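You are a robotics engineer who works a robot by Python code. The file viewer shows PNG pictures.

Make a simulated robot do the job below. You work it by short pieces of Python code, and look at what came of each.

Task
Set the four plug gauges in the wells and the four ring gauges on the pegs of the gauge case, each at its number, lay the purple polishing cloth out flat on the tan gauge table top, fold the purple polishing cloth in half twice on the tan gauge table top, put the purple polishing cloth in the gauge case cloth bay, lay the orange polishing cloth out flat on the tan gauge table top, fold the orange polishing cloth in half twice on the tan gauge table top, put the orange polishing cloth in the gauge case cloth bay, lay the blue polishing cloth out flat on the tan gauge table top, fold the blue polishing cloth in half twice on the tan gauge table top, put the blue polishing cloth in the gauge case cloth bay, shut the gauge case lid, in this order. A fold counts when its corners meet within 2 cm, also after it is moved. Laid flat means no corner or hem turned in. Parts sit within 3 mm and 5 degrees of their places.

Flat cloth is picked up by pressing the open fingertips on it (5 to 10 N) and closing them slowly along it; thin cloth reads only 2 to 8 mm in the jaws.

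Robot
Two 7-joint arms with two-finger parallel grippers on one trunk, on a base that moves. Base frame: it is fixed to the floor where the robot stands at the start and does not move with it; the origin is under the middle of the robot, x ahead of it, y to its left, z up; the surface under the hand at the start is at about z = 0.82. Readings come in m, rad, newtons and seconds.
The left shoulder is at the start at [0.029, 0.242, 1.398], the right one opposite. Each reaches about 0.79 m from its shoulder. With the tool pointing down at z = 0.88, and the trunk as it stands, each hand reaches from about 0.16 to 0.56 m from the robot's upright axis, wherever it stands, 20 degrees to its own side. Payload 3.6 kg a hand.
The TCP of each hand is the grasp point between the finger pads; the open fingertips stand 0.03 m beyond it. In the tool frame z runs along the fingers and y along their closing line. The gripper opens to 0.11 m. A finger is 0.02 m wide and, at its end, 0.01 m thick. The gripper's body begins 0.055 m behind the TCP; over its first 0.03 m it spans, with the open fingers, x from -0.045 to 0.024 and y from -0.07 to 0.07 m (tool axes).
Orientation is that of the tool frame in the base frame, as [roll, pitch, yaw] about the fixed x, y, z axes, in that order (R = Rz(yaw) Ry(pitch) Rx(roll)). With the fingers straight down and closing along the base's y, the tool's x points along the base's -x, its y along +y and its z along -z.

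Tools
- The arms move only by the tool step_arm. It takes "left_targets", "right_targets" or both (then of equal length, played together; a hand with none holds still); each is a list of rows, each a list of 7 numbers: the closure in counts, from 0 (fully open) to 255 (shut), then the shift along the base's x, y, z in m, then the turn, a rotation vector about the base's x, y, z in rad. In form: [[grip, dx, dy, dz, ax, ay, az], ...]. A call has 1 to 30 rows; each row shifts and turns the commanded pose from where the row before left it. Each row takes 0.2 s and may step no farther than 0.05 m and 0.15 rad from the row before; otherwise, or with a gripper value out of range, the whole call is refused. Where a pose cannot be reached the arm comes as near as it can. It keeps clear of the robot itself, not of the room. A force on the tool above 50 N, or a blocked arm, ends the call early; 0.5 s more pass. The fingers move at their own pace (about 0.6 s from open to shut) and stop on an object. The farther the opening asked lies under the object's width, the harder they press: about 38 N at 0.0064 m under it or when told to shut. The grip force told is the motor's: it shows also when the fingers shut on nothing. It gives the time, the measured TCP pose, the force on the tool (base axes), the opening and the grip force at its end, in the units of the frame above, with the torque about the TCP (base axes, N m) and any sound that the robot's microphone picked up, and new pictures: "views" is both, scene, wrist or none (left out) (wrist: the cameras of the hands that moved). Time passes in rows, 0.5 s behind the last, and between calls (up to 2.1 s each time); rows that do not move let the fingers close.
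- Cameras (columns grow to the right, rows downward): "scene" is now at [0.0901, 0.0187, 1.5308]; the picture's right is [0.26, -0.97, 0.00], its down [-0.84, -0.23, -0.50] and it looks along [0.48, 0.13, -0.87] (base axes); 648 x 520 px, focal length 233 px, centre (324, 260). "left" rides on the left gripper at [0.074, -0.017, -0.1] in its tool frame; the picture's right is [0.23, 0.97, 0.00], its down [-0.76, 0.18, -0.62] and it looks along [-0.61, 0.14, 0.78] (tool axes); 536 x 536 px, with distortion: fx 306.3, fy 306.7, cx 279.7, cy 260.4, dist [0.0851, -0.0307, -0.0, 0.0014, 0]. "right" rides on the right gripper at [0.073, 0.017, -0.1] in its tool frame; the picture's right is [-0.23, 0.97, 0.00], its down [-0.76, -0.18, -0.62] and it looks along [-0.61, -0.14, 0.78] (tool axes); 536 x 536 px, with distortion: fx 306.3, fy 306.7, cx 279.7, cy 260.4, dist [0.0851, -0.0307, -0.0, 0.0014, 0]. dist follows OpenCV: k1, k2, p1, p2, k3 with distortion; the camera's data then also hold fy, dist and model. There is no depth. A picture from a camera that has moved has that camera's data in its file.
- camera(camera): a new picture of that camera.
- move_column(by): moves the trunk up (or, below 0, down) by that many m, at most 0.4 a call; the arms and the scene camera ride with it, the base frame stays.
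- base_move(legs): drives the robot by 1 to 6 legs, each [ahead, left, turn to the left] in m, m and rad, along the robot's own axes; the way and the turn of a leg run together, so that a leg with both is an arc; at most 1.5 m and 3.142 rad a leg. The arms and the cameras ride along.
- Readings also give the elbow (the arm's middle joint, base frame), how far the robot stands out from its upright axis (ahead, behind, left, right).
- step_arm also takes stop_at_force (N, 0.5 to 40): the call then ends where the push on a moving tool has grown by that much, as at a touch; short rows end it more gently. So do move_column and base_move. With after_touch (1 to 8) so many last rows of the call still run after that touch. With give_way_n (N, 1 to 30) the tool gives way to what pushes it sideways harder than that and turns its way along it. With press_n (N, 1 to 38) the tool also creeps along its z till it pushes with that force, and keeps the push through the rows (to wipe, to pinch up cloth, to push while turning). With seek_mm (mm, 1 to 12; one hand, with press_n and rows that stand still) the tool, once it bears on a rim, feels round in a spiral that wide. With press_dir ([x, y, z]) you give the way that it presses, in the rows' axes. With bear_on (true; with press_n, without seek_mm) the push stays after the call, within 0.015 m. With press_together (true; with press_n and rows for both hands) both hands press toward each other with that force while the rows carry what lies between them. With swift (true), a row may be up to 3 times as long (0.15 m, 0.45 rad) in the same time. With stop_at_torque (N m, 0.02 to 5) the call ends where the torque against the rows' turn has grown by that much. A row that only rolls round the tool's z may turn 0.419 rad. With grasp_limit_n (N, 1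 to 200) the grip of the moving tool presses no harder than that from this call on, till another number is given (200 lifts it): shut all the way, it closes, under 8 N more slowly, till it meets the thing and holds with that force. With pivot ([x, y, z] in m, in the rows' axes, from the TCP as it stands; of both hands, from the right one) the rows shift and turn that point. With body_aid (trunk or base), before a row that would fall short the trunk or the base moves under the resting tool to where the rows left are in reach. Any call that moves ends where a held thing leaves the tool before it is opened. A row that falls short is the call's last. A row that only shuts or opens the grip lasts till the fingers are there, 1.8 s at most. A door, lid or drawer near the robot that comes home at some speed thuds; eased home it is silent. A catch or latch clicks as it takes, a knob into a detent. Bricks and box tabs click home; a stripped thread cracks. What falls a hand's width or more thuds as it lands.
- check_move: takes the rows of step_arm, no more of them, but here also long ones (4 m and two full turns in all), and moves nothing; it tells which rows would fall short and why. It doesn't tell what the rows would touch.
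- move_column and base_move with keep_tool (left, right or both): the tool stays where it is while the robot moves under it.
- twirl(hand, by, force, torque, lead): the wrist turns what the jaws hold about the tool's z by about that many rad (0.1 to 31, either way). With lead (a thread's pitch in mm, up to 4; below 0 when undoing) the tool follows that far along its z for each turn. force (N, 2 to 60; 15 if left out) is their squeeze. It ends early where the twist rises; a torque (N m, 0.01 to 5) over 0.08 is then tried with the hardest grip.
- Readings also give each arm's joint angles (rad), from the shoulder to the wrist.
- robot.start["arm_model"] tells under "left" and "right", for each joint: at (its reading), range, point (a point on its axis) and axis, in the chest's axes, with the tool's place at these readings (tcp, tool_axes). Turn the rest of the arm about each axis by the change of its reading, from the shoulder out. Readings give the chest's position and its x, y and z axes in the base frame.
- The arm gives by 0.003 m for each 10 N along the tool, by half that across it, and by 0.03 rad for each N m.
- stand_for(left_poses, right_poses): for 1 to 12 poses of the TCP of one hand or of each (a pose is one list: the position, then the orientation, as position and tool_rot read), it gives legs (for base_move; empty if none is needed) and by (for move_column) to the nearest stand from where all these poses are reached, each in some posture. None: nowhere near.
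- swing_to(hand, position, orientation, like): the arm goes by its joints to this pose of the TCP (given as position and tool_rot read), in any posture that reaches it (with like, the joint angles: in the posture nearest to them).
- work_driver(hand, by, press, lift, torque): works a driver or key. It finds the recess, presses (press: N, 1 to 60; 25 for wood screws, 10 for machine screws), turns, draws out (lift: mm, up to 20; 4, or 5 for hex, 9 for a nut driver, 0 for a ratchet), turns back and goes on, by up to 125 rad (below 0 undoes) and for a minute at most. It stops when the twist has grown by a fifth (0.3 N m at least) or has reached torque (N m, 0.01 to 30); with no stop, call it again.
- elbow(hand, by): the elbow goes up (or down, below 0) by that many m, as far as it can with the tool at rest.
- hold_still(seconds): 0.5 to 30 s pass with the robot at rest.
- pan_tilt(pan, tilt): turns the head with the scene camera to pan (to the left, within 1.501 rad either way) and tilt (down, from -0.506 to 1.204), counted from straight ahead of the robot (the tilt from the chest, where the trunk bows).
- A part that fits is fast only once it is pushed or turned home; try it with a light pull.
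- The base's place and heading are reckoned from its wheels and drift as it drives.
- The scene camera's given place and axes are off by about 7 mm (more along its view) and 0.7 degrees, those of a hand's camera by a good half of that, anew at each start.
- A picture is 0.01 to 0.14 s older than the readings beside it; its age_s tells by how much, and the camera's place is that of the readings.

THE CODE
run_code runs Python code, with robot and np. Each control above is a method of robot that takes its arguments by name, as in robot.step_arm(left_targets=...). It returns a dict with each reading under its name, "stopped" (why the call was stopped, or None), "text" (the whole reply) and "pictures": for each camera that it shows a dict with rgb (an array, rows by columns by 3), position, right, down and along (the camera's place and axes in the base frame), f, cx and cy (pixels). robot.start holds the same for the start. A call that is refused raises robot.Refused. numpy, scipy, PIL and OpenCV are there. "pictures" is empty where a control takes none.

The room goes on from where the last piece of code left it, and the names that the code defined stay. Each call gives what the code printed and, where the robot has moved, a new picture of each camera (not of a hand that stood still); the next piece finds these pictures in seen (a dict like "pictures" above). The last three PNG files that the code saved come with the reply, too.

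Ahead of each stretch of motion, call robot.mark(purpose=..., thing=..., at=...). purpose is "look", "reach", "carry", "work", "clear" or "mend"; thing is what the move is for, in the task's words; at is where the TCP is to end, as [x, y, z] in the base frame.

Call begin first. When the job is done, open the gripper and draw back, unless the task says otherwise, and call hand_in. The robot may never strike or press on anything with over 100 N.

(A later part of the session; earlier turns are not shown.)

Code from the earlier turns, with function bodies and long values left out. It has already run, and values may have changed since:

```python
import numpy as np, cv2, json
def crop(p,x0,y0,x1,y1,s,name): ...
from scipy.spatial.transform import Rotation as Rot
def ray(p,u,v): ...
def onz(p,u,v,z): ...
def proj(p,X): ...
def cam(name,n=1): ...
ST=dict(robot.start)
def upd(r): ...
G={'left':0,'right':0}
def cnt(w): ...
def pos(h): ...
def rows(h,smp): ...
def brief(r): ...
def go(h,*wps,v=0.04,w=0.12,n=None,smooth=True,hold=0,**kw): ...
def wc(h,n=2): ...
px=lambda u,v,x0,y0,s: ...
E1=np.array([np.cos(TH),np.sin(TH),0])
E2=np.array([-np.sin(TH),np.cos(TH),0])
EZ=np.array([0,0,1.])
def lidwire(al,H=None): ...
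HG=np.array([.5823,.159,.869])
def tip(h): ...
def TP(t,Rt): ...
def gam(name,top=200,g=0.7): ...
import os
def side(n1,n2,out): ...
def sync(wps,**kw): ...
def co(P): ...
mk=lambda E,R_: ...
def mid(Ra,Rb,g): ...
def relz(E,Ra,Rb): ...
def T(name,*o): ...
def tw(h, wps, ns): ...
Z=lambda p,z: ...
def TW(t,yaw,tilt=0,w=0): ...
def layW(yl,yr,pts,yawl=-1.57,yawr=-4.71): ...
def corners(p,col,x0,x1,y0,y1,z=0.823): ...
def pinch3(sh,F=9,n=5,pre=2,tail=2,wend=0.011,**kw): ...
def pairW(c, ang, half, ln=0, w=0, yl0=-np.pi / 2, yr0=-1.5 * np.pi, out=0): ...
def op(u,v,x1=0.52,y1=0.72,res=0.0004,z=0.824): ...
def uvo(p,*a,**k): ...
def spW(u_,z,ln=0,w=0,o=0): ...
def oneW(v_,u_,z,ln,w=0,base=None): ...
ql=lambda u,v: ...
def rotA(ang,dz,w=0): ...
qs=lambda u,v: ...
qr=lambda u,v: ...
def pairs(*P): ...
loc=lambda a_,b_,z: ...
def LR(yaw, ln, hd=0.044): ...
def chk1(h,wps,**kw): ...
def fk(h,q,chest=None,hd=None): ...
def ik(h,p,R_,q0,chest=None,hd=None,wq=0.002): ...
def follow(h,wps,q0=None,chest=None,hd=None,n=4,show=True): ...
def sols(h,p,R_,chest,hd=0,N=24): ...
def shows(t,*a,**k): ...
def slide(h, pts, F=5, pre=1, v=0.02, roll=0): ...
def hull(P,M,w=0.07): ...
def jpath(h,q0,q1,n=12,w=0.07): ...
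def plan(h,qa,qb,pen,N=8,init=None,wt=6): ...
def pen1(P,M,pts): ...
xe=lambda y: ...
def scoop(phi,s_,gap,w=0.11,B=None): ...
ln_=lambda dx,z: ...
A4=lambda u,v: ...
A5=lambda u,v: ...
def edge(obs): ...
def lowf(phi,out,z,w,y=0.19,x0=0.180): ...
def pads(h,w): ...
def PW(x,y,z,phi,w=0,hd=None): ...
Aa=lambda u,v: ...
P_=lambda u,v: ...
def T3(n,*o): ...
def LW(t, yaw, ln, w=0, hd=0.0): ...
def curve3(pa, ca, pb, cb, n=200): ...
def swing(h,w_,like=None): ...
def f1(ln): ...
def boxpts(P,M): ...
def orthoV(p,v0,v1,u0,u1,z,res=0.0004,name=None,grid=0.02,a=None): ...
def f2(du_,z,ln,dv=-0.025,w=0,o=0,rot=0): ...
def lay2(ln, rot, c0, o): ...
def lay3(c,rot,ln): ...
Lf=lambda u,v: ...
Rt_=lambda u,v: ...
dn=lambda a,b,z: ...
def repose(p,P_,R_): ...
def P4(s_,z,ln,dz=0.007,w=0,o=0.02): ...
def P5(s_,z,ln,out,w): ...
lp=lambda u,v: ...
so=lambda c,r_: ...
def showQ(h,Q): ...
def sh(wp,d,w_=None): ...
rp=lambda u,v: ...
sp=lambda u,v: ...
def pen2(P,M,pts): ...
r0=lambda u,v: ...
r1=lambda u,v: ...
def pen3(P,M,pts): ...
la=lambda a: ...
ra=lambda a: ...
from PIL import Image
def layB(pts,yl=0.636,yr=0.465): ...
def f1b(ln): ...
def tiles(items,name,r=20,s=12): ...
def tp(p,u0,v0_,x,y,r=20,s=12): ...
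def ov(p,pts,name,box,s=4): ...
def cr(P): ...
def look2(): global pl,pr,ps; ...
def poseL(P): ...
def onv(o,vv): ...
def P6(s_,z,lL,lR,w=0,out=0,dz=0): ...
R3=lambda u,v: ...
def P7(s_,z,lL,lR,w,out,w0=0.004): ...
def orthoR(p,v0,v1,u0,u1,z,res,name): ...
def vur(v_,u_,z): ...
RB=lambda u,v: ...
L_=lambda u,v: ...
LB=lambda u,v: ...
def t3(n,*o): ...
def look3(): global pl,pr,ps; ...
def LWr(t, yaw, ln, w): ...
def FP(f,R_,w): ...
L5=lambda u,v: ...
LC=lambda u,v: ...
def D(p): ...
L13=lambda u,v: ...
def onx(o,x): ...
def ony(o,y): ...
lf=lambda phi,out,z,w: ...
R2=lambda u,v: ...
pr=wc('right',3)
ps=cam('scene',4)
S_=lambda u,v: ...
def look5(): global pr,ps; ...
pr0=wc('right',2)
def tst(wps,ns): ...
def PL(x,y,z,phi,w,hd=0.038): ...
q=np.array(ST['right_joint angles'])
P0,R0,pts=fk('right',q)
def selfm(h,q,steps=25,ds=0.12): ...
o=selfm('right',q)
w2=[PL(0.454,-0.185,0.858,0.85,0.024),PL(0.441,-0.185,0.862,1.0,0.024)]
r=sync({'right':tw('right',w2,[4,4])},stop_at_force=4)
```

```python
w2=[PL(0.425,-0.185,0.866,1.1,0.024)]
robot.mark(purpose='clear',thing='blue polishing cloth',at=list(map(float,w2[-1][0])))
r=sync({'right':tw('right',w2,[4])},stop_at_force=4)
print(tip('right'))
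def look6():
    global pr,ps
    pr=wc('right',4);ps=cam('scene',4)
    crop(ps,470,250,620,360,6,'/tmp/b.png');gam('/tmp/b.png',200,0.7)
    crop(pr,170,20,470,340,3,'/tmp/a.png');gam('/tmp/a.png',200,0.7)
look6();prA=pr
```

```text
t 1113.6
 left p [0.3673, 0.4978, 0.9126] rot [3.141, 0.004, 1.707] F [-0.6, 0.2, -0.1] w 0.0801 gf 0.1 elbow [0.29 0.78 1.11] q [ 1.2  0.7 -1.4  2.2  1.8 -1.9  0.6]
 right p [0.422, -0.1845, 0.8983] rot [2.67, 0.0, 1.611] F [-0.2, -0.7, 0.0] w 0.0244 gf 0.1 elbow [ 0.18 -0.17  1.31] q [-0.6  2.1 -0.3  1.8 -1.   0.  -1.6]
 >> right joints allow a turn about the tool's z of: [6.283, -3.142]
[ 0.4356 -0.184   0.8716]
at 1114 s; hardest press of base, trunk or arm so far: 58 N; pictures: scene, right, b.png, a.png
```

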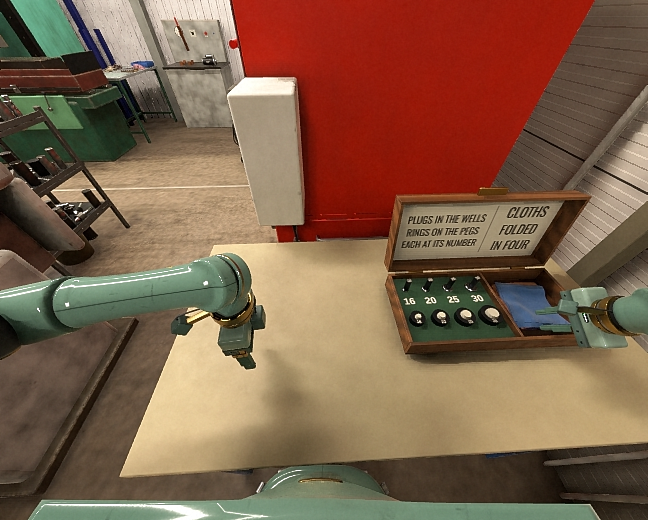

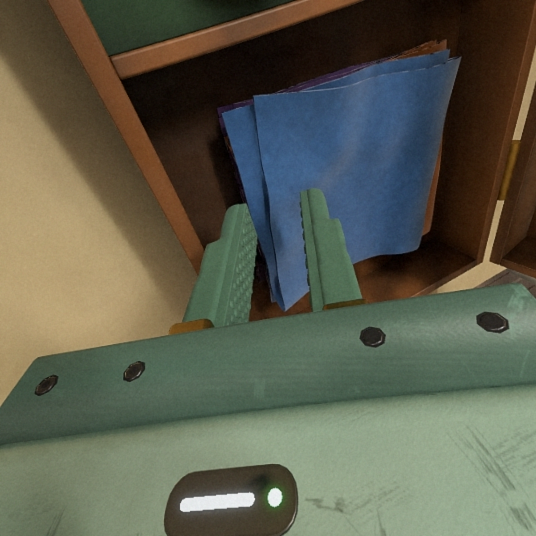

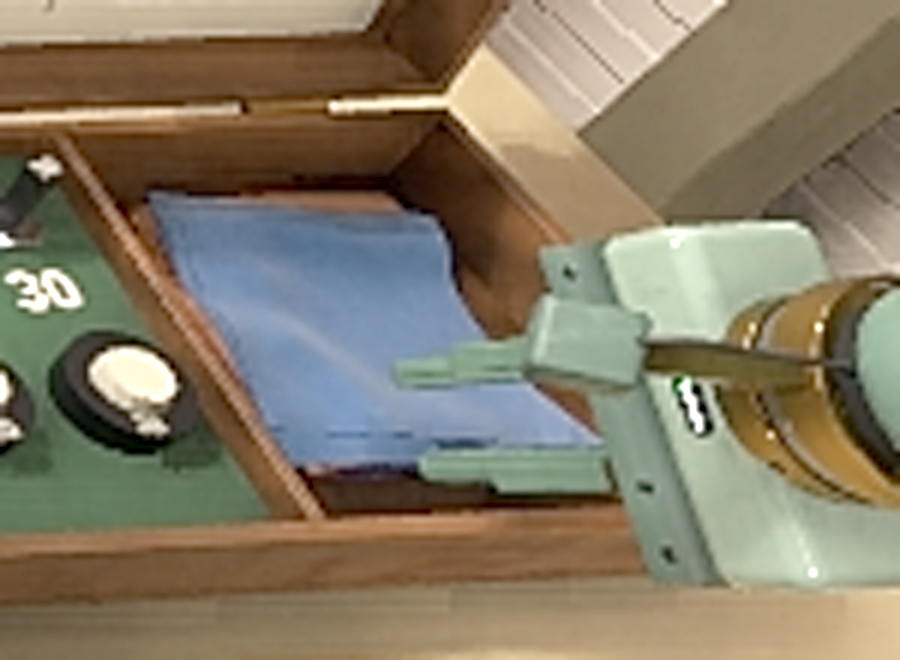

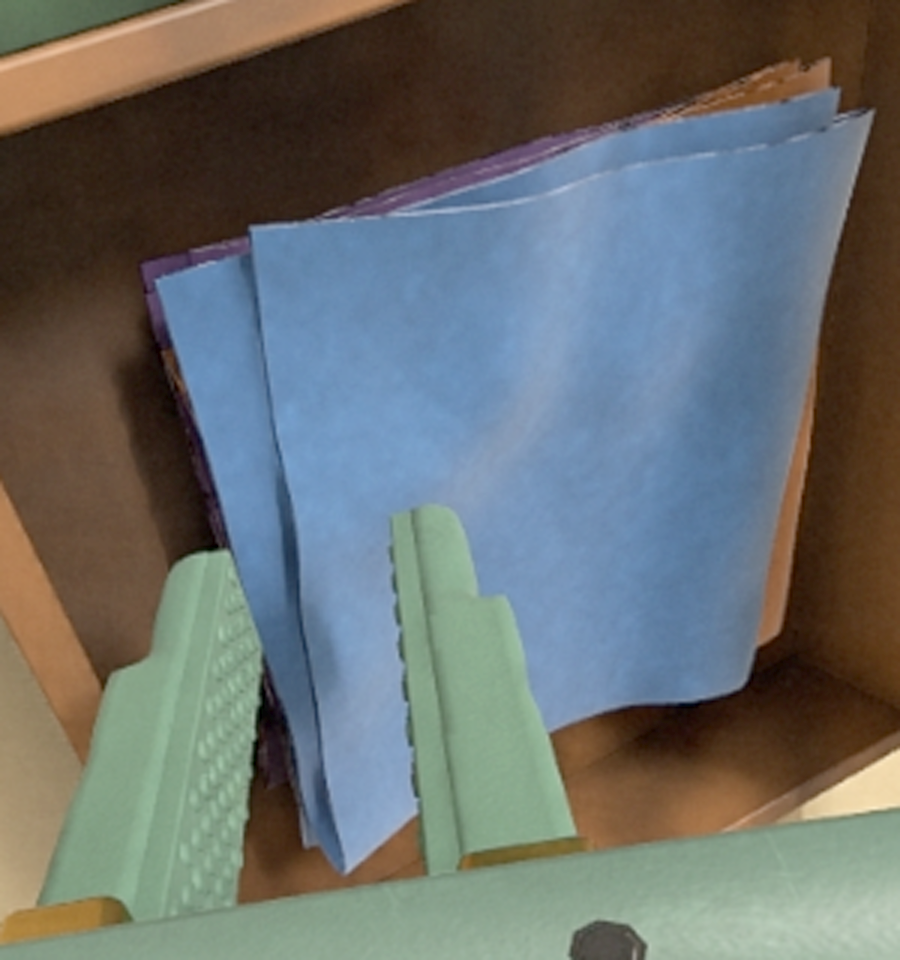

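```python
def campose(h,w_):
    o={'right':[0.073,0.017,-0.1],'left':[0.074,-0.017,-0.1]}[h]
    p=dict(prA);R0=prA['tR'];dR=w_[1]*R0.inv()
    p['position']=np.array(w_[0])+dR.apply(np.array(prA['position'])-prA['tp'])
    for k in('right','down','along'):p[k]=dR.apply(prA[k])
    return p
print(prA['position'])
A_=onz(prA,*px(155,278,170,20,3),0.846);D_=onz(prA,*px(249,226,170,20,3),0.848);print(A_,D_,np.linalg.norm(A_-D_))
for w_ in [PW(0.43,-0.184,0.895,1.05,0.024),PW(0.41,-0.16,0.90,0.85,0.024),PW(0.42,-0.13,0.90,0.9,0.024),PW(0.44,-0.12,0.895,1.1,0.024),PW(0.40,-0.2,0.895,0.7,0.024)]:
    p=campose('right',w_);d=A_-p['position'];print(p['position'].round(3),proj(p,[A_,D_]).round(0).tolist(),'elev',np.degrees(np.arctan2(-d[2],np.hypot(*d[:2]))).round(0),np.linalg.norm(d).round(3))
```

```text
[ 0.3891 -0.112   0.9955]
[ 0.4291 -0.1387  0.846 ] [ 0.4448 -0.1356  0.848 ] 0.016114665002615422
[ 0.378 -0.112  1.017] [[213.0, 105.0], [240.0, 90.0]] elev 71.0 0.18
[ 0.334 -0.089  1.009] [[236.0, 146.0], [258.0, 131.0]] elev 57.0 0.195
[ 0.35  -0.059  1.013] [[241.0, 198.0], [261.0, 184.0]] elev 56.0 0.201
[ 0.394 -0.048  1.019] [[235.0, 220.0], [258.0, 207.0]] elev 61.0 0.199
[ 0.309 -0.13   0.992] [[218.0, 63.0], [241.0, 49.0]] elev 51.0 0.19
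at 1114 s; hardest press of base, trunk or arm so far: 58 N; pictures: none, as the robot has not moved
```

```python
ps=cam('scene',6)
crop(ps,380,170,600,370,5,'/tmp/b.png');gam('/tmp/b.png',230,0.8)
crop(ps,465,175,520,210,16,'/tmp/a.png');gam('/tmp/a.png',230,0.8)
print(E1,E2,HG)
for n_ in sorted(os.listdir('/tmp')): 
    if n_.endswith('.png'): print(n_,end=' ')
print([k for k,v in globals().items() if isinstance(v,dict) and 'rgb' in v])
```

```text
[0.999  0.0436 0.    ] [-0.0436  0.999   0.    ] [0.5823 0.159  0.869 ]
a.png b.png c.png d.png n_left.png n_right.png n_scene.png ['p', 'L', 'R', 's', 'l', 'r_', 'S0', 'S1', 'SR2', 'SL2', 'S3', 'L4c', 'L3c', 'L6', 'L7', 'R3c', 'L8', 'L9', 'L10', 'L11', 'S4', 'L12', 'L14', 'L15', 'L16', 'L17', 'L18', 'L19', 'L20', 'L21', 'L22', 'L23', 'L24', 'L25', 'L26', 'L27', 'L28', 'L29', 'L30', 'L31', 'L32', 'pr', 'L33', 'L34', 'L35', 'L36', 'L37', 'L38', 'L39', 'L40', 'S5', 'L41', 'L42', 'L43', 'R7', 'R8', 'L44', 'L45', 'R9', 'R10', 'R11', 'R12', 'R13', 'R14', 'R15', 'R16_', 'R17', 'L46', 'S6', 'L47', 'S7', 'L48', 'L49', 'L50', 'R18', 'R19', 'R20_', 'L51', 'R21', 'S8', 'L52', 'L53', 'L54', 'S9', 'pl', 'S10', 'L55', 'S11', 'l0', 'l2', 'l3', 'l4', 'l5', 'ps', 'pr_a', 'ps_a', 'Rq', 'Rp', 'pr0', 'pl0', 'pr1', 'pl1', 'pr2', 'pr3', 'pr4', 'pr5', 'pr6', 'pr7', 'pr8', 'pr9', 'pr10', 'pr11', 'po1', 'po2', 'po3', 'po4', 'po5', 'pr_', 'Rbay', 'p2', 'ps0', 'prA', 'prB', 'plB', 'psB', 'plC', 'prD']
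at 1114 s; hardest press of base, trunk or arm so far: 58 N; pictures: b.png, a.png
```

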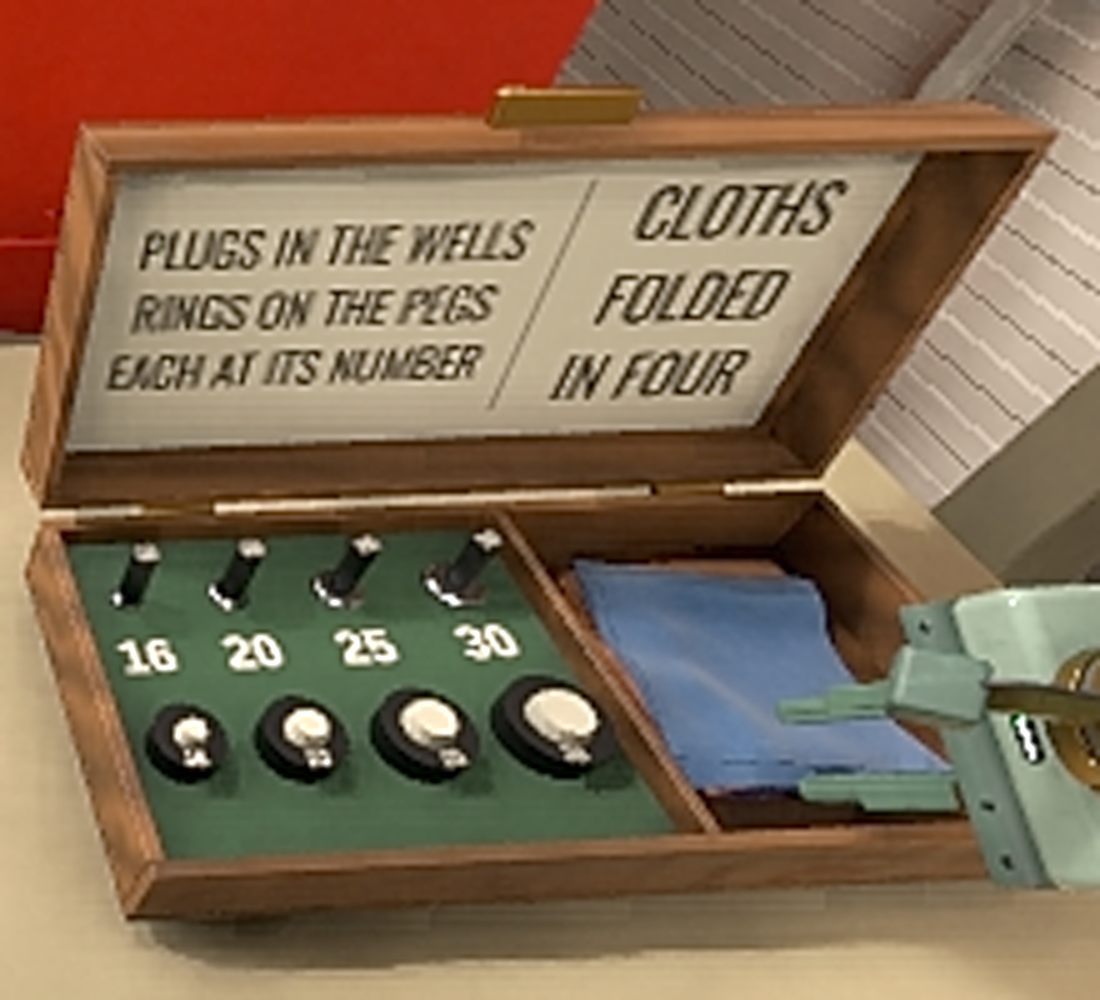

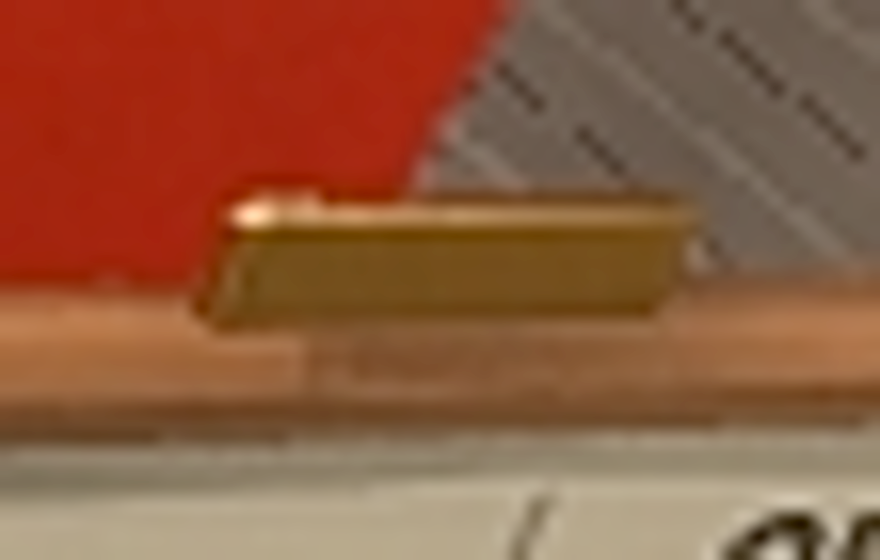

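```python
def PWr(x,y,z,phi,w,hd=0.038,roll=0):
    R_=LR(-np.pi/2,np.pi/2-phi,hd)*Rot.from_rotvec([0,0,roll]);return (TP((x,y,z),R_),R_,w)
for w_ in [PWr(0.42,-0.13,0.905,0.95,0.024,0.038,r_) for r_ in(0,-0.4,0.4)]+[PWr(0.43,-0.11,0.915,1.0,0.024,-0.3,r_) for r_ in(0,-0.4,0.4)]+[PWr(0.42,-0.10,0.915,0.9,0.024,0.038,r_) for r_ in(0,-0.4,-0.8)]:
    p=campose('right',w_);d=A_-p['position'];print(p['position'].round(3),proj(p,[A_,D_]).round(0).tolist(),'elev',np.degrees(np.arctan2(-d[2],np.hypot(*d[:2]))).round(0),np.linalg.norm(d).round(3))
    follow('right',[PW(0.433,-0.18,0.895,1.1,0.024),w_])
```

```text
[ 0.356 -0.059  1.021] [[241.0, 194.0], [262.0, 181.0]] elev 58.0 0.206
    [-0.48  2.14 -0.36  1.82 -1.11  0.08 -1.58] 0.0 elbow [ 0.17 -0.16  1.33]
    [-0.47  2.23 -0.46  2.07 -0.52 -0.35 -1.91] 0.0 elbow [ 0.18 -0.15  1.35]
[ 0.331 -0.059  1.004] [[234.0, 179.0], [257.0, 174.0]] elev 51.0 0.202
    [-0.48  2.14 -0.36  1.82 -1.11  0.08 -1.58] 0.0 elbow [ 0.17 -0.16  1.33]
    [-0.49  2.27 -0.46  2.07 -0.6  -0.38 -2.19] 0.0001 elbow [ 0.19 -0.14  1.35]
[ 0.378 -0.07   1.037] [[254.0, 206.0], [269.0, 186.0]] elev 66.0 0.209
    [-0.48  2.14 -0.36  1.82 -1.11  0.08 -1.58] 0.0 elbow [ 0.17 -0.16  1.33]
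    [-0.44  2.21 -0.45  2.07 -0.46 -0.33 -1.6 ] 0.0 elbow [ 0.18 -0.16  1.35]
[ 0.399 -0.023  1.034] [[246.0, 213.0], [261.0, 196.0]] elev 58.0 0.223
    [-0.48  2.14 -0.36  1.82 -1.11  0.08 -1.58] 0.0 elbow [ 0.17 -0.16  1.33]
    [-0.52  2.3  -0.26  2.17  0.42 -0.56 -2.3 ] 0.0001 elbow [ 0.2  -0.13  1.36]
[ 0.375 -0.015  1.018] [[228.0, 198.0], [248.0, 187.0]] elev 52.0 0.219
    [-0.48  2.14 -0.36  1.82 -1.11  0.08 -1.58] 0.0 elbow [ 0.17 -0.16  1.33]
    [-0.55  2.38 -0.29  2.17  0.3  -0.54 -2.53] 0.0001 elbow [ 0.22 -0.12  1.37]
[ 0.417 -0.042  1.049] [[267.0, 221.0], [275.0, 200.0]] elev 64.0 0.225
    [-0.48  2.14 -0.36  1.82 -1.11  0.08 -1.58] 0.0 elbow [ 0.17 -0.16  1.33]
    [-0.5   2.25 -0.24  2.17  0.5  -0.58 -2.01] 0.0 elbow [ 0.19 -0.14  1.35]
[ 0.35  -0.029  1.028] [[242.0, 230.0], [259.0, 218.0]] elev 53.0 0.227
    [-0.48  2.14 -0.36  1.82 -1.11  0.08 -1.58] 0.0 elbow [ 0.17 -0.16  1.33]
    [-0.44  2.23 -0.43  2.18 -0.33 -0.48 -2.04] 0.0 elbow [ 0.18 -0.15  1.35]
[ 0.326 -0.029  1.009] [[217.0, 213.0], [238.0, 207.0]] elev 47.0 0.222
    [-0.48  2.14 -0.36  1.82 -1.11  0.08 -1.58] 0.0 elbow [ 0.17 -0.16  1.33]
    [-0.48  2.28 -0.44  2.18 -0.41 -0.51 -2.31] 0.0001 elbow [ 0.19 -0.14  1.36]
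[ 0.305 -0.04   0.992] [[200.0, 187.0], [222.0, 189.0]] elev 43.0 0.215
    [-0.48  2.14 -0.36  1.82 -1.11  0.08 -1.58] 0.0 elbow [ 0.17 -0.16  1.33]
    [-0.53  2.35 -0.45  2.17 -0.5  -0.57 -2.54] 0.0001 elbow [ 0.21 -0.13  1.37]
at 1114 s; hardest press of base, trunk or arm so far: 58 N; pictures: none, as the robot has not moved
```

```python
V1=PWr(0.42,-0.118,0.912,0.95,0.024,0.038,-0.45)
robot.mark(purpose='clear',thing='blue polishing cloth',at=list(map(float,V1[0])))
r=go('right',PW(0.433,-0.181,0.897,1.1,0.024),V1,v=0.018,w=0.08,stop_at_force=5)
print(tip('right'))
prB=pr=wc('right',6)
u,v=proj(pr,[A_])[0].astype(int);print(u,v)
crop(pr,u-40,v-45,u+70,v+55,9,'/tmp/a.png');gam('/tmp/a.png',180,0.7)
crop(prA,195,70,305,170,9,'/tmp/b.png');gam('/tmp/b.png',180,0.7)
```

```text
t 1117.7
 left p [0.3672, 0.498, 0.9126] rot [3.141, 0.004, 1.707] F [-0.3, 0.0, -0.3] w 0.0801 gf 0.0 elbow [0.29 0.78 1.11] q [ 1.2  0.7 -1.4  2.2  1.8 -1.9  0.6]
 right p [0.4024, -0.1187, 0.9366] rot [2.573, 0.26, 1.983] F [0.0, -0.4, -0.3] w 0.0244 gf 0.0 elbow [ 0.22 -0.11  1.37] q [-0.6  2.4 -0.5  2.1 -0.7 -0.5 -2. ]
 >> right joints allow a turn about the tool's z of: [6.283, -1.222]
[ 0.4198 -0.1182  0.9122]
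224 187
at 1118 s; hardest press of base, trunk or arm so far: 58 N; pictures: scene, right, a.png, b.png
```

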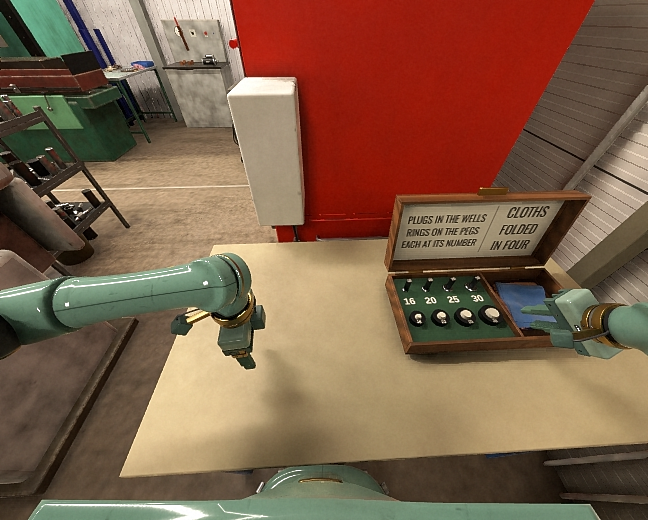

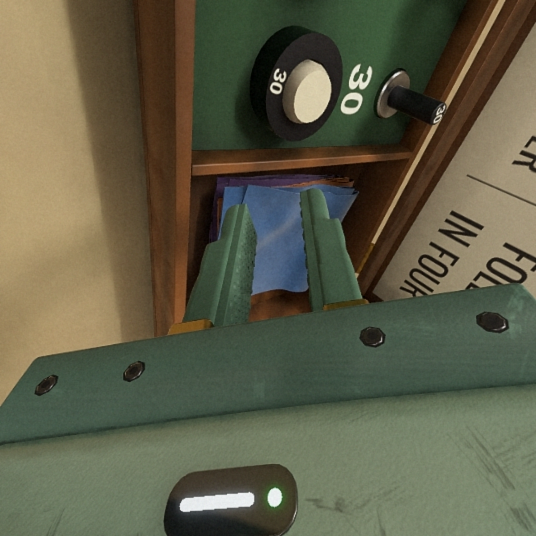

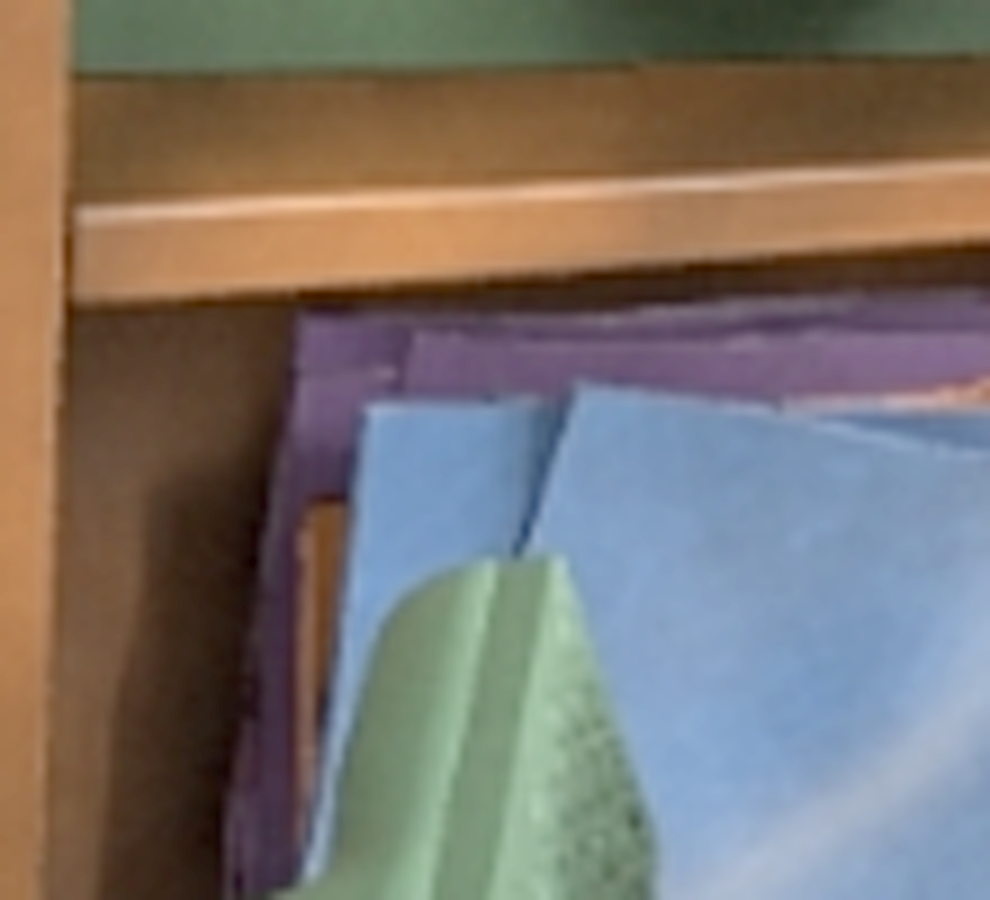

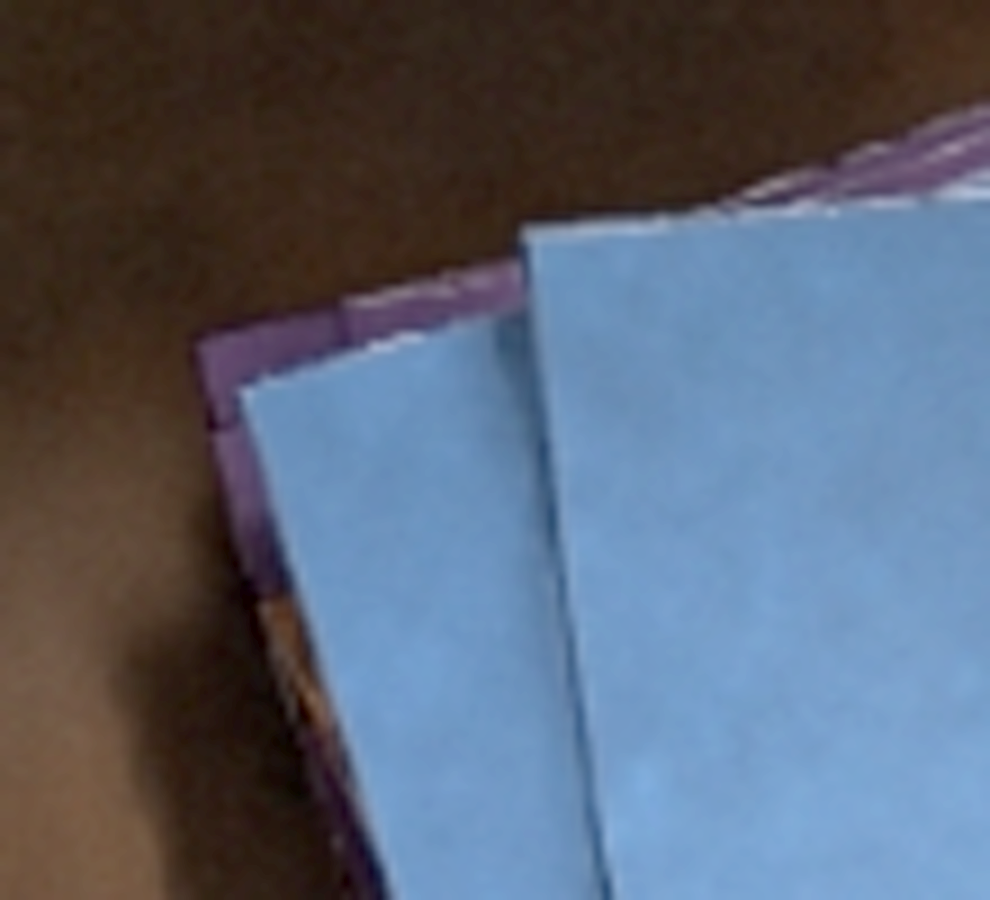

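```python
Ab=T3('A',(prA,*px(240,390,195,70,9)),(prB,*px(362,405,184,142,9)))
Db=T3('D',(prA,*px(521,229,195,70,9)),(prB,*px(576,381,184,142,9)))
print('A-D',np.linalg.norm(Ab-Db))
P1=T3('purple low',(prA,*px(194,342,195,70,9)),(prB,*px(298,313,184,142,9)))
P2=T3('purple top',(prA,*px(342,298,195,70,9)),(prB,*px(413,330,184,142,9)))
P3=T3('purple mid',(prA,*px(210,430,195,70,9)),(prB,*px(290,372,184,142,9)))
print(np.linalg.norm(P1-P2),np.linalg.norm(P3-P2))
O_=T3('orange',(prA,*px(258,597,195,70,9)),(prB,*px(297,503,184,142,9)))
prB=wc('right',16)
crop(prB,214,172,264,202,20,'/tmp/a.png');gam('/tmp/a.png',150,0.8)
crop(prB,260,165,370,225,9,'/tmp/b.png');gam('/tmp/b.png',170,0.7)
```

```text
A [ 0.4297 -0.1393  0.8435] [0.0, 0.0]
D [ 0.4445 -0.1355  0.8486] [0.0, 0.0]
A-D 0.016107724965624393
purple low [ 0.4316 -0.1391  0.8295] [0.0, 0.0]
purple top [ 0.439  -0.1384  0.8341] [0.0, 0.0]
purple mid [ 0.4306 -0.143   0.8312] [0.0001, 0.0001]
0.008745895207967183 0.010003948084894437
orange [ 0.4287 -0.1501  0.8383] [0.0002, 0.0002]
at 1118 s; hardest press of base, trunk or arm so far: 58 N; pictures: a.png, b.png
```

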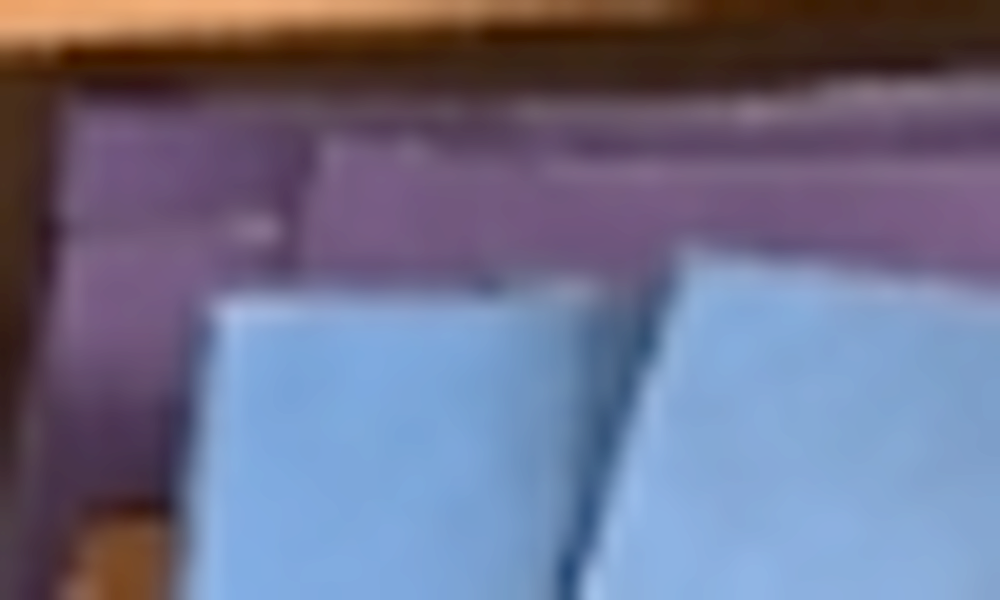

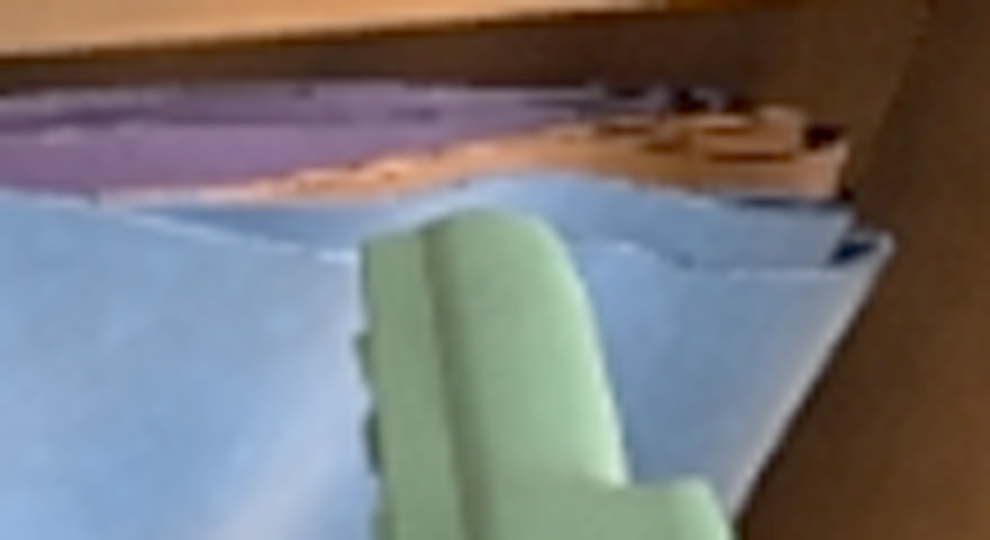

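```python
Cb=onz(prB,*px(490,288,214,172,20),0.841);print(Cb,np.linalg.norm(Cb-Ab),np.linalg.norm(Cb-Db))
ps=cam('scene',6)
def ov(p,lines,name,box=None,s=2,col=(0,255,255)):
    im=p['rgb'];x0,y0,x1,y1=box or (0,0,im.shape[1],im.shape[0])
    c=cv2.resize(im[y0:y1,x0:x1],None,fx=s,fy=s,interpolation=cv2.INTER_CUBIC)
    c=np.clip(255*(c/215.)**.75,0,255).astype(np.uint8).copy()
    for L_ in lines:
        uv=proj(p,np.array(L_));uv=(uv-[x0,y0]+.5)*s-.5
        for a,b in zip(uv[:-1],uv[1:]):
            if min(a.min(),b.min())>-3000: cv2.line(c,tuple(np.round(a*16).astype(int)),tuple(np.round(b*16).astype(int)),col,1,cv2.LINE_AA,4)
    Image.fromarray(c).save(name)
crop(prA,440,0,536,320,4,'/tmp/a1.png');gam('/tmp/a1.png',200,.7)
crop(pr0,340,0,436,320,4,'/tmp/a2.png');gam('/tmp/a2.png',200,.7)
crop(prB,340,0,536,320,4,'/tmp/a3.png');gam('/tmp/a3.png',200,.7)
side('/tmp/a1.png','/tmp/a2.png','/tmp/a4.png');side('/tmp/a4.png','/tmp/a3.png','/tmp/a.png')
ov(ps,lidwire(np.radians(99.3)),'/tmp/b.png',(380,170,600,370),5)
```

```text
[ 0.4424 -0.1408  0.841 ] 0.013052666179659484 0.009569157895700797
at 1118 s; hardest press of base, trunk or arm so far: 58 N; pictures: a.png, b.png
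```

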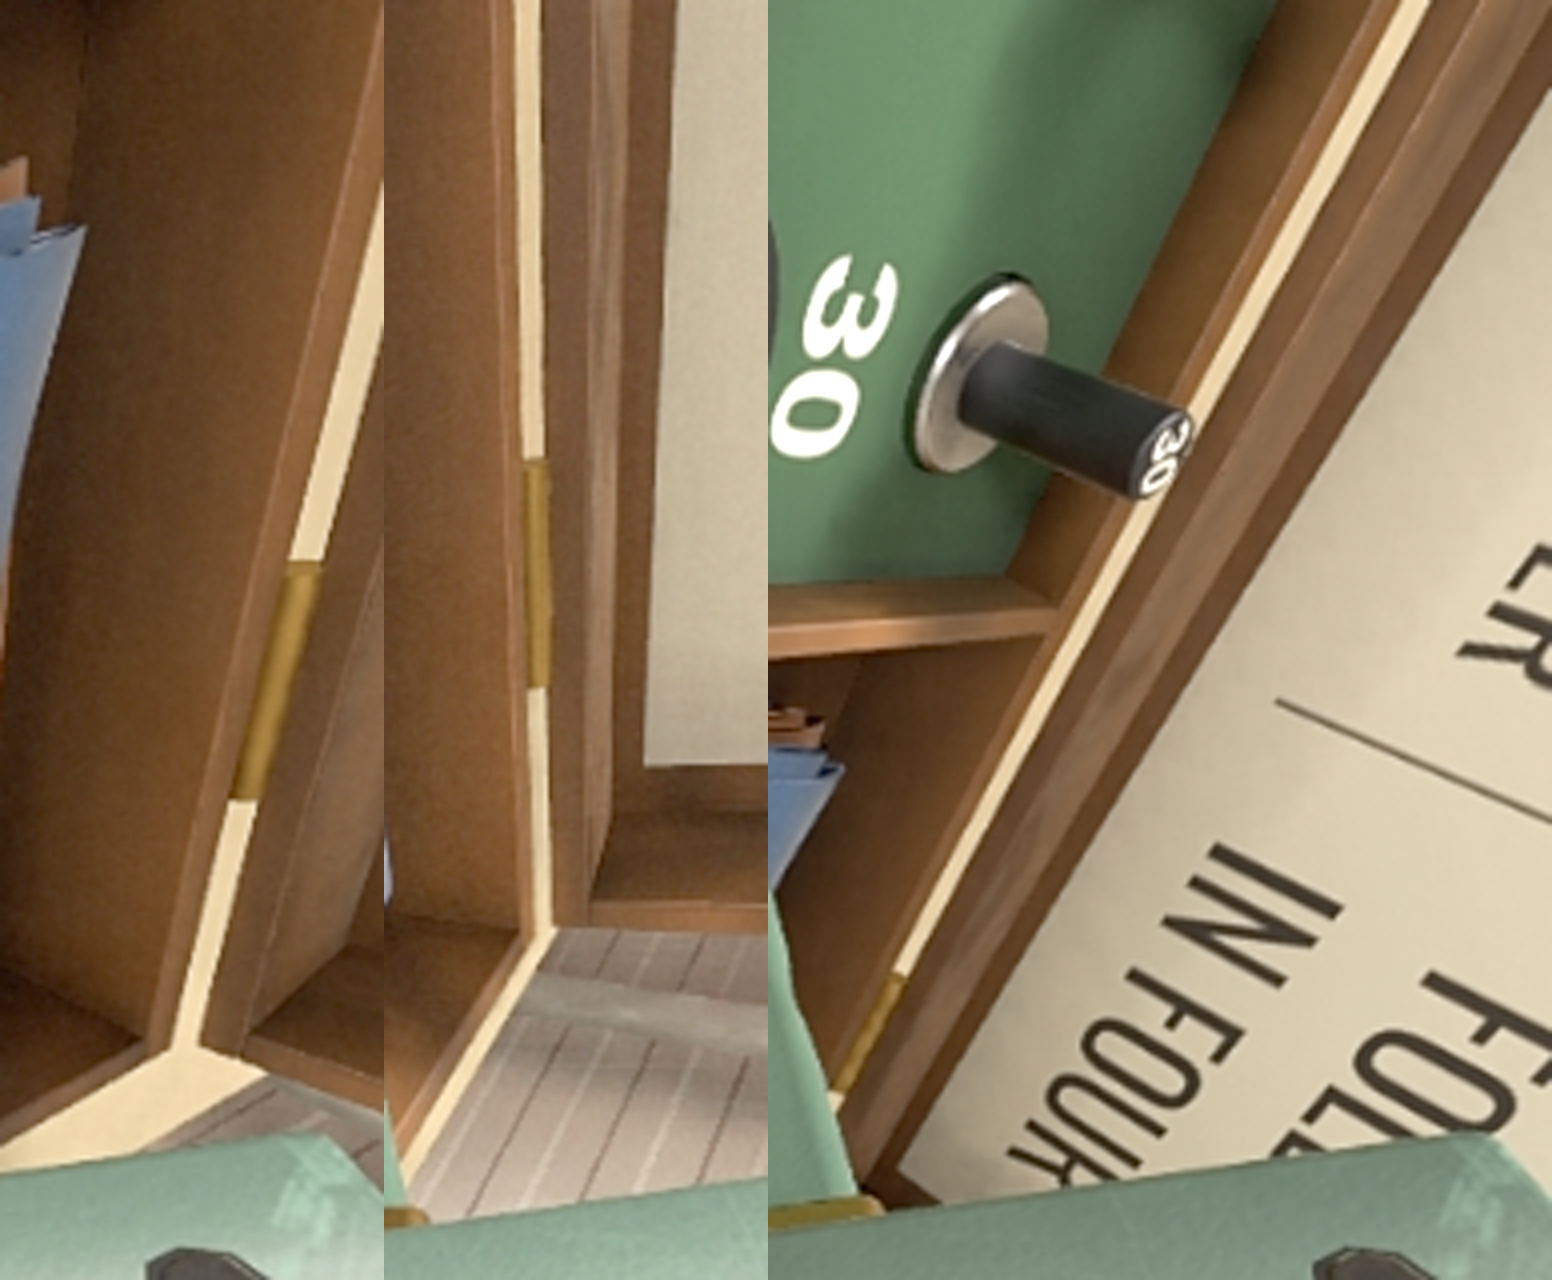

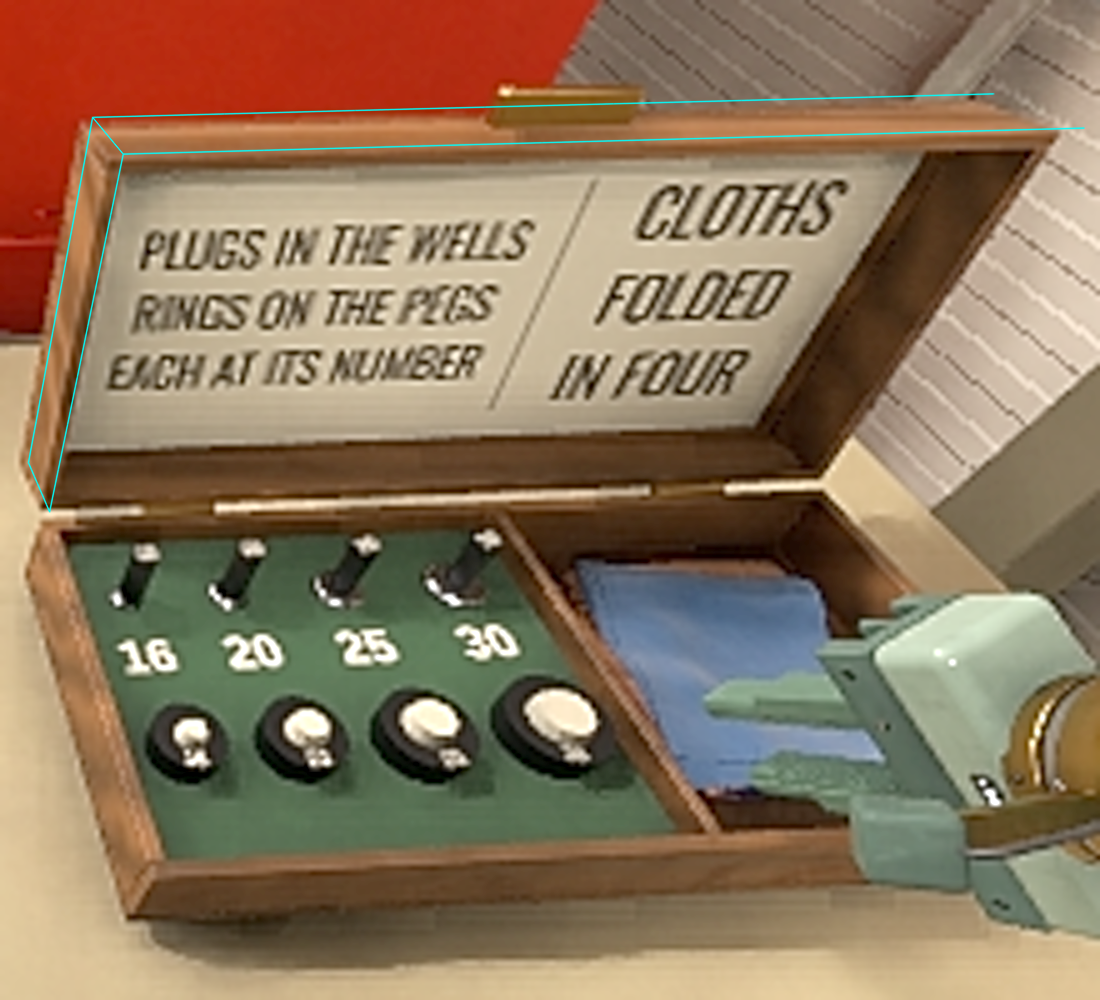

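```python
h1=T3('hinge a',(prA,*px(306,563,440,0,4)),(pr0,*px(536-384,460,340,0,4)),(prB,*px(899-768,975,340,0,4)))
h2=T3('hinge b',(prA,*px(243,798,440,0,4)),(pr0,*px(538-384,686,340,0,4)),(prB,*px(838-768,1092,340,0,4)))
print('model',HG+E2*((h1-HG)@E2),HG+E2*((h2-HG)@E2))
print(proj(ps,[h1,h2]),px(652,490,380,170,5),px(726,487,380,170,5))
# lid-plane geometry from scene picture
def onplane(p,u,v,P,n):
    o,d=ray(p,u,v);return o+d*((P-o)@n)/(d@n)
al=np.radians(99.3);u_=-np.cos(al)*E1+np.sin(al)*EZ;n_=np.sin(al)*E1+np.cos(al)*EZ
H0=HG+E1*((h1+h2)/2-HG)@np.outer(E1,E1)[:,0]*0
def lidc(X,H=HG): return np.round([(X-H)@u_,(X-H)@n_,(X-H)@E2],4)
for nm,(a,b) in {'rim L':(108,161),'rim R':(1057,135),'top L':(82,126),'top R':(972,103),'tab base L':(210/16*5+425,330/16*5+25),'tab base R':(655/16*5+425,318/16*5+25)}.items():
    print(nm,lidc(onplane(ps,*px(a,b,380,170,5),HG+u_*.213,u_)))
```

```text
hinge a [ 0.6035 -0.2024  0.8711] [0.0004, 0.0002, 0.0004]
hinge b [ 0.6029 -0.2432  0.8716] [0.0004, 0.0004, 0.0]
model [ 0.5981 -0.2026  0.869 ] [ 0.5999 -0.2434  0.869 ]
[[513.3949 266.5236]
 [527.7339 266.4801]] (510.0, 267.6) (524.8, 267.0)
rim L [ 0.213  -0.0035  0.0084]
rim R [ 0.213  -0.0035 -0.439 ]
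top L [0.213  0.0391 0.0075]
top R [ 0.213   0.0386 -0.4376]
tab base L [ 0.213   0.0229 -0.1846]
tab base R [ 0.213   0.023  -0.2527]
at 1118 s; hardest press of base, trunk or arm so far: 58 N; pictures: none, as the robot has not moved
```

```python
H2=(h1+h2)/2;H2=H2+E2*((-0.068-H2[1])/E2[1]);print(H2)
def un(al): return -np.cos(al)*E1+np.sin(al)*EZ,np.sin(al)*E1+np.cos(al)*EZ
TU,TN=0.217,0.032
def tabpose(a,phi=None,w=0.016,du=0,dn=0,hd=0.0436):
    al=np.radians(a);u,n=un(al);phi=np.radians(12+0.75*a if phi is None else phi)
    X=H2+u*(TU+du)+n*(TN+dn);return PW(*X,phi,w,hd)
appr=[PWr(0.47,-0.09,1.06,1.15,0.04,0.04,-0.15),tabpose(99.3,w=0.04,du=0.09),tabpose(99.3,w=0.04,du=0.04)]
arc=[tabpose(a) for a in (99.3,85,70,55,40,25,12,0)]
for dz in (0,0.1):
    print(dz);q=follow('right',appr+arc,chest=np.array(ST['chest position'])+[0,0,dz])
print([ (w_[0]+w_[1].apply([0,0,.03])).round(3) for w_ in appr+arc])
print(robot.check_move(right_targets=rows('right',[(w_[0],w_[1],cnt(w_[2])) for w_ in appr+arc]))['text'])
```

```text
[ 0.5964 -0.068   0.8714]
0
    [-0.09  2.25 -0.12  1.98 -1.38  0.72 -1.55] 0.0 elbow [ 0.13 -0.14  1.4 ]
    [-1.12  2.54  1.46  0.68 -2.11  1.95 -2.19] 0.0686 elbow [ 0.32 -0.05  1.3 ]
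    [-1.12  2.54  1.23  0.7  -1.87  1.81 -2.12] 0.0504 elbow [ 0.32 -0.05  1.29]
    [-1.12  2.54  1.06  0.74 -1.68  1.68 -2.07] 0.0403 elbow [ 0.32 -0.05  1.29]
    [-0.87  2.36  0.81  1.18 -1.53  1.42 -1.81] 0.0001 elbow [ 0.27 -0.1   1.33]
    [-0.56  2.09  0.6   1.7  -1.68  1.13 -1.45] 0.0 elbow [ 0.18 -0.16  1.33]
    [-0.24  1.73  0.36  2.07 -2.1   1.11 -1.24] 0.0 elbow [ 0.11 -0.2   1.26]
    [-0.54  1.25  0.7   2.32 -2.49  1.18 -1.34] 0.0001 elbow [ 0.03 -0.2   1.14]
    [-0.55  0.77  0.64  2.4  -2.61  1.   -1.6 ] 0.0003 elbow [-0.05 -0.12  1.03]
    [-0.53  0.38  0.61  2.31 -2.38  0.77 -2.08] 0.0001 elbow [-0.09 -0.02  0.97]
    [-0.74  0.6   0.37  2.13 -1.91  0.   -2.12] 0.0001 elbow [-0.11 -0.08  1.03]
0.1
    [-0.48  2.54 -0.28  1.97 -0.62  0.07 -1.83] 0.0007 elbow [ 0.23 -0.08  1.51]
    [-1.12  2.54  1.01  0.76 -1.6   1.58 -2.02] 0.0551 elbow [ 0.32 -0.05  1.39]
    [-1.12  2.54  0.83  0.83 -1.41  1.41 -1.95] 0.0505 elbow [ 0.32 -0.06  1.38]
    [-1.12  2.54  0.7   0.91 -1.27  1.25 -1.89] 0.0521 elbow [ 0.32 -0.06  1.38]
    [-0.97  2.4   0.62  1.23 -1.33  1.07 -1.69] 0.0002 elbow [ 0.28 -0.1   1.4 ]
    [-0.69  2.18  0.39  1.72 -1.64  0.73 -1.23] 0.0 elbow [ 0.21 -0.15  1.42]
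    [-0.47  1.88  0.17  2.04 -2.29  0.67 -0.79] 0.0001 elbow [ 0.14 -0.19  1.38]
    [-0.45  1.14  0.32  2.21 -2.69  0.95 -1.25] 0.0003 elbow [ 0.02 -0.18  1.2 ]
    [-0.43  0.48  0.46  2.19 -2.6   0.87 -1.95] 0.0002 elbow [-0.06 -0.05  1.07]
    [-0.56  0.44  0.38  2.03 -2.13  0.35 -2.23] 0.0 elbow [-0.09 -0.04  1.08]
    [-0.58  0.79 -0.04  1.77 -1.97 -0.47 -1.79] 0.0 elbow [-0.06 -0.11  1.13]
[array([ 0.47, -0.09,  1.06]), array([ 0.678, -0.064,  1.169]), array([ 0.669, -0.065,  1.12 ]), array([ 0.663, -0.065,  1.08 ]), array([ 0.609, -0.067,  1.09 ]), array([ 0.552, -0.07 ,  1.086]), array([ 0.498, -0.072,  1.068]), array([ 0.451, -0.074,  1.035]), array([ 0.413, -0.076,  0.992]), array([ 0.391, -0.077,  0.948]), array([ 0.38 , -0.077,  0.903])]
right hand would fall short: row 2, 3, 4 (row 2: joint 2 at its end (1 is at the shoulder); short by 0.056 m and 0.087 rad; another posture of the arm reaches the last pose; with body_aid the robot looks for a place from which the rows are in reach)
at 1118 s; hardest press of base, trunk or arm so far: 58 N; pictures: scene
```

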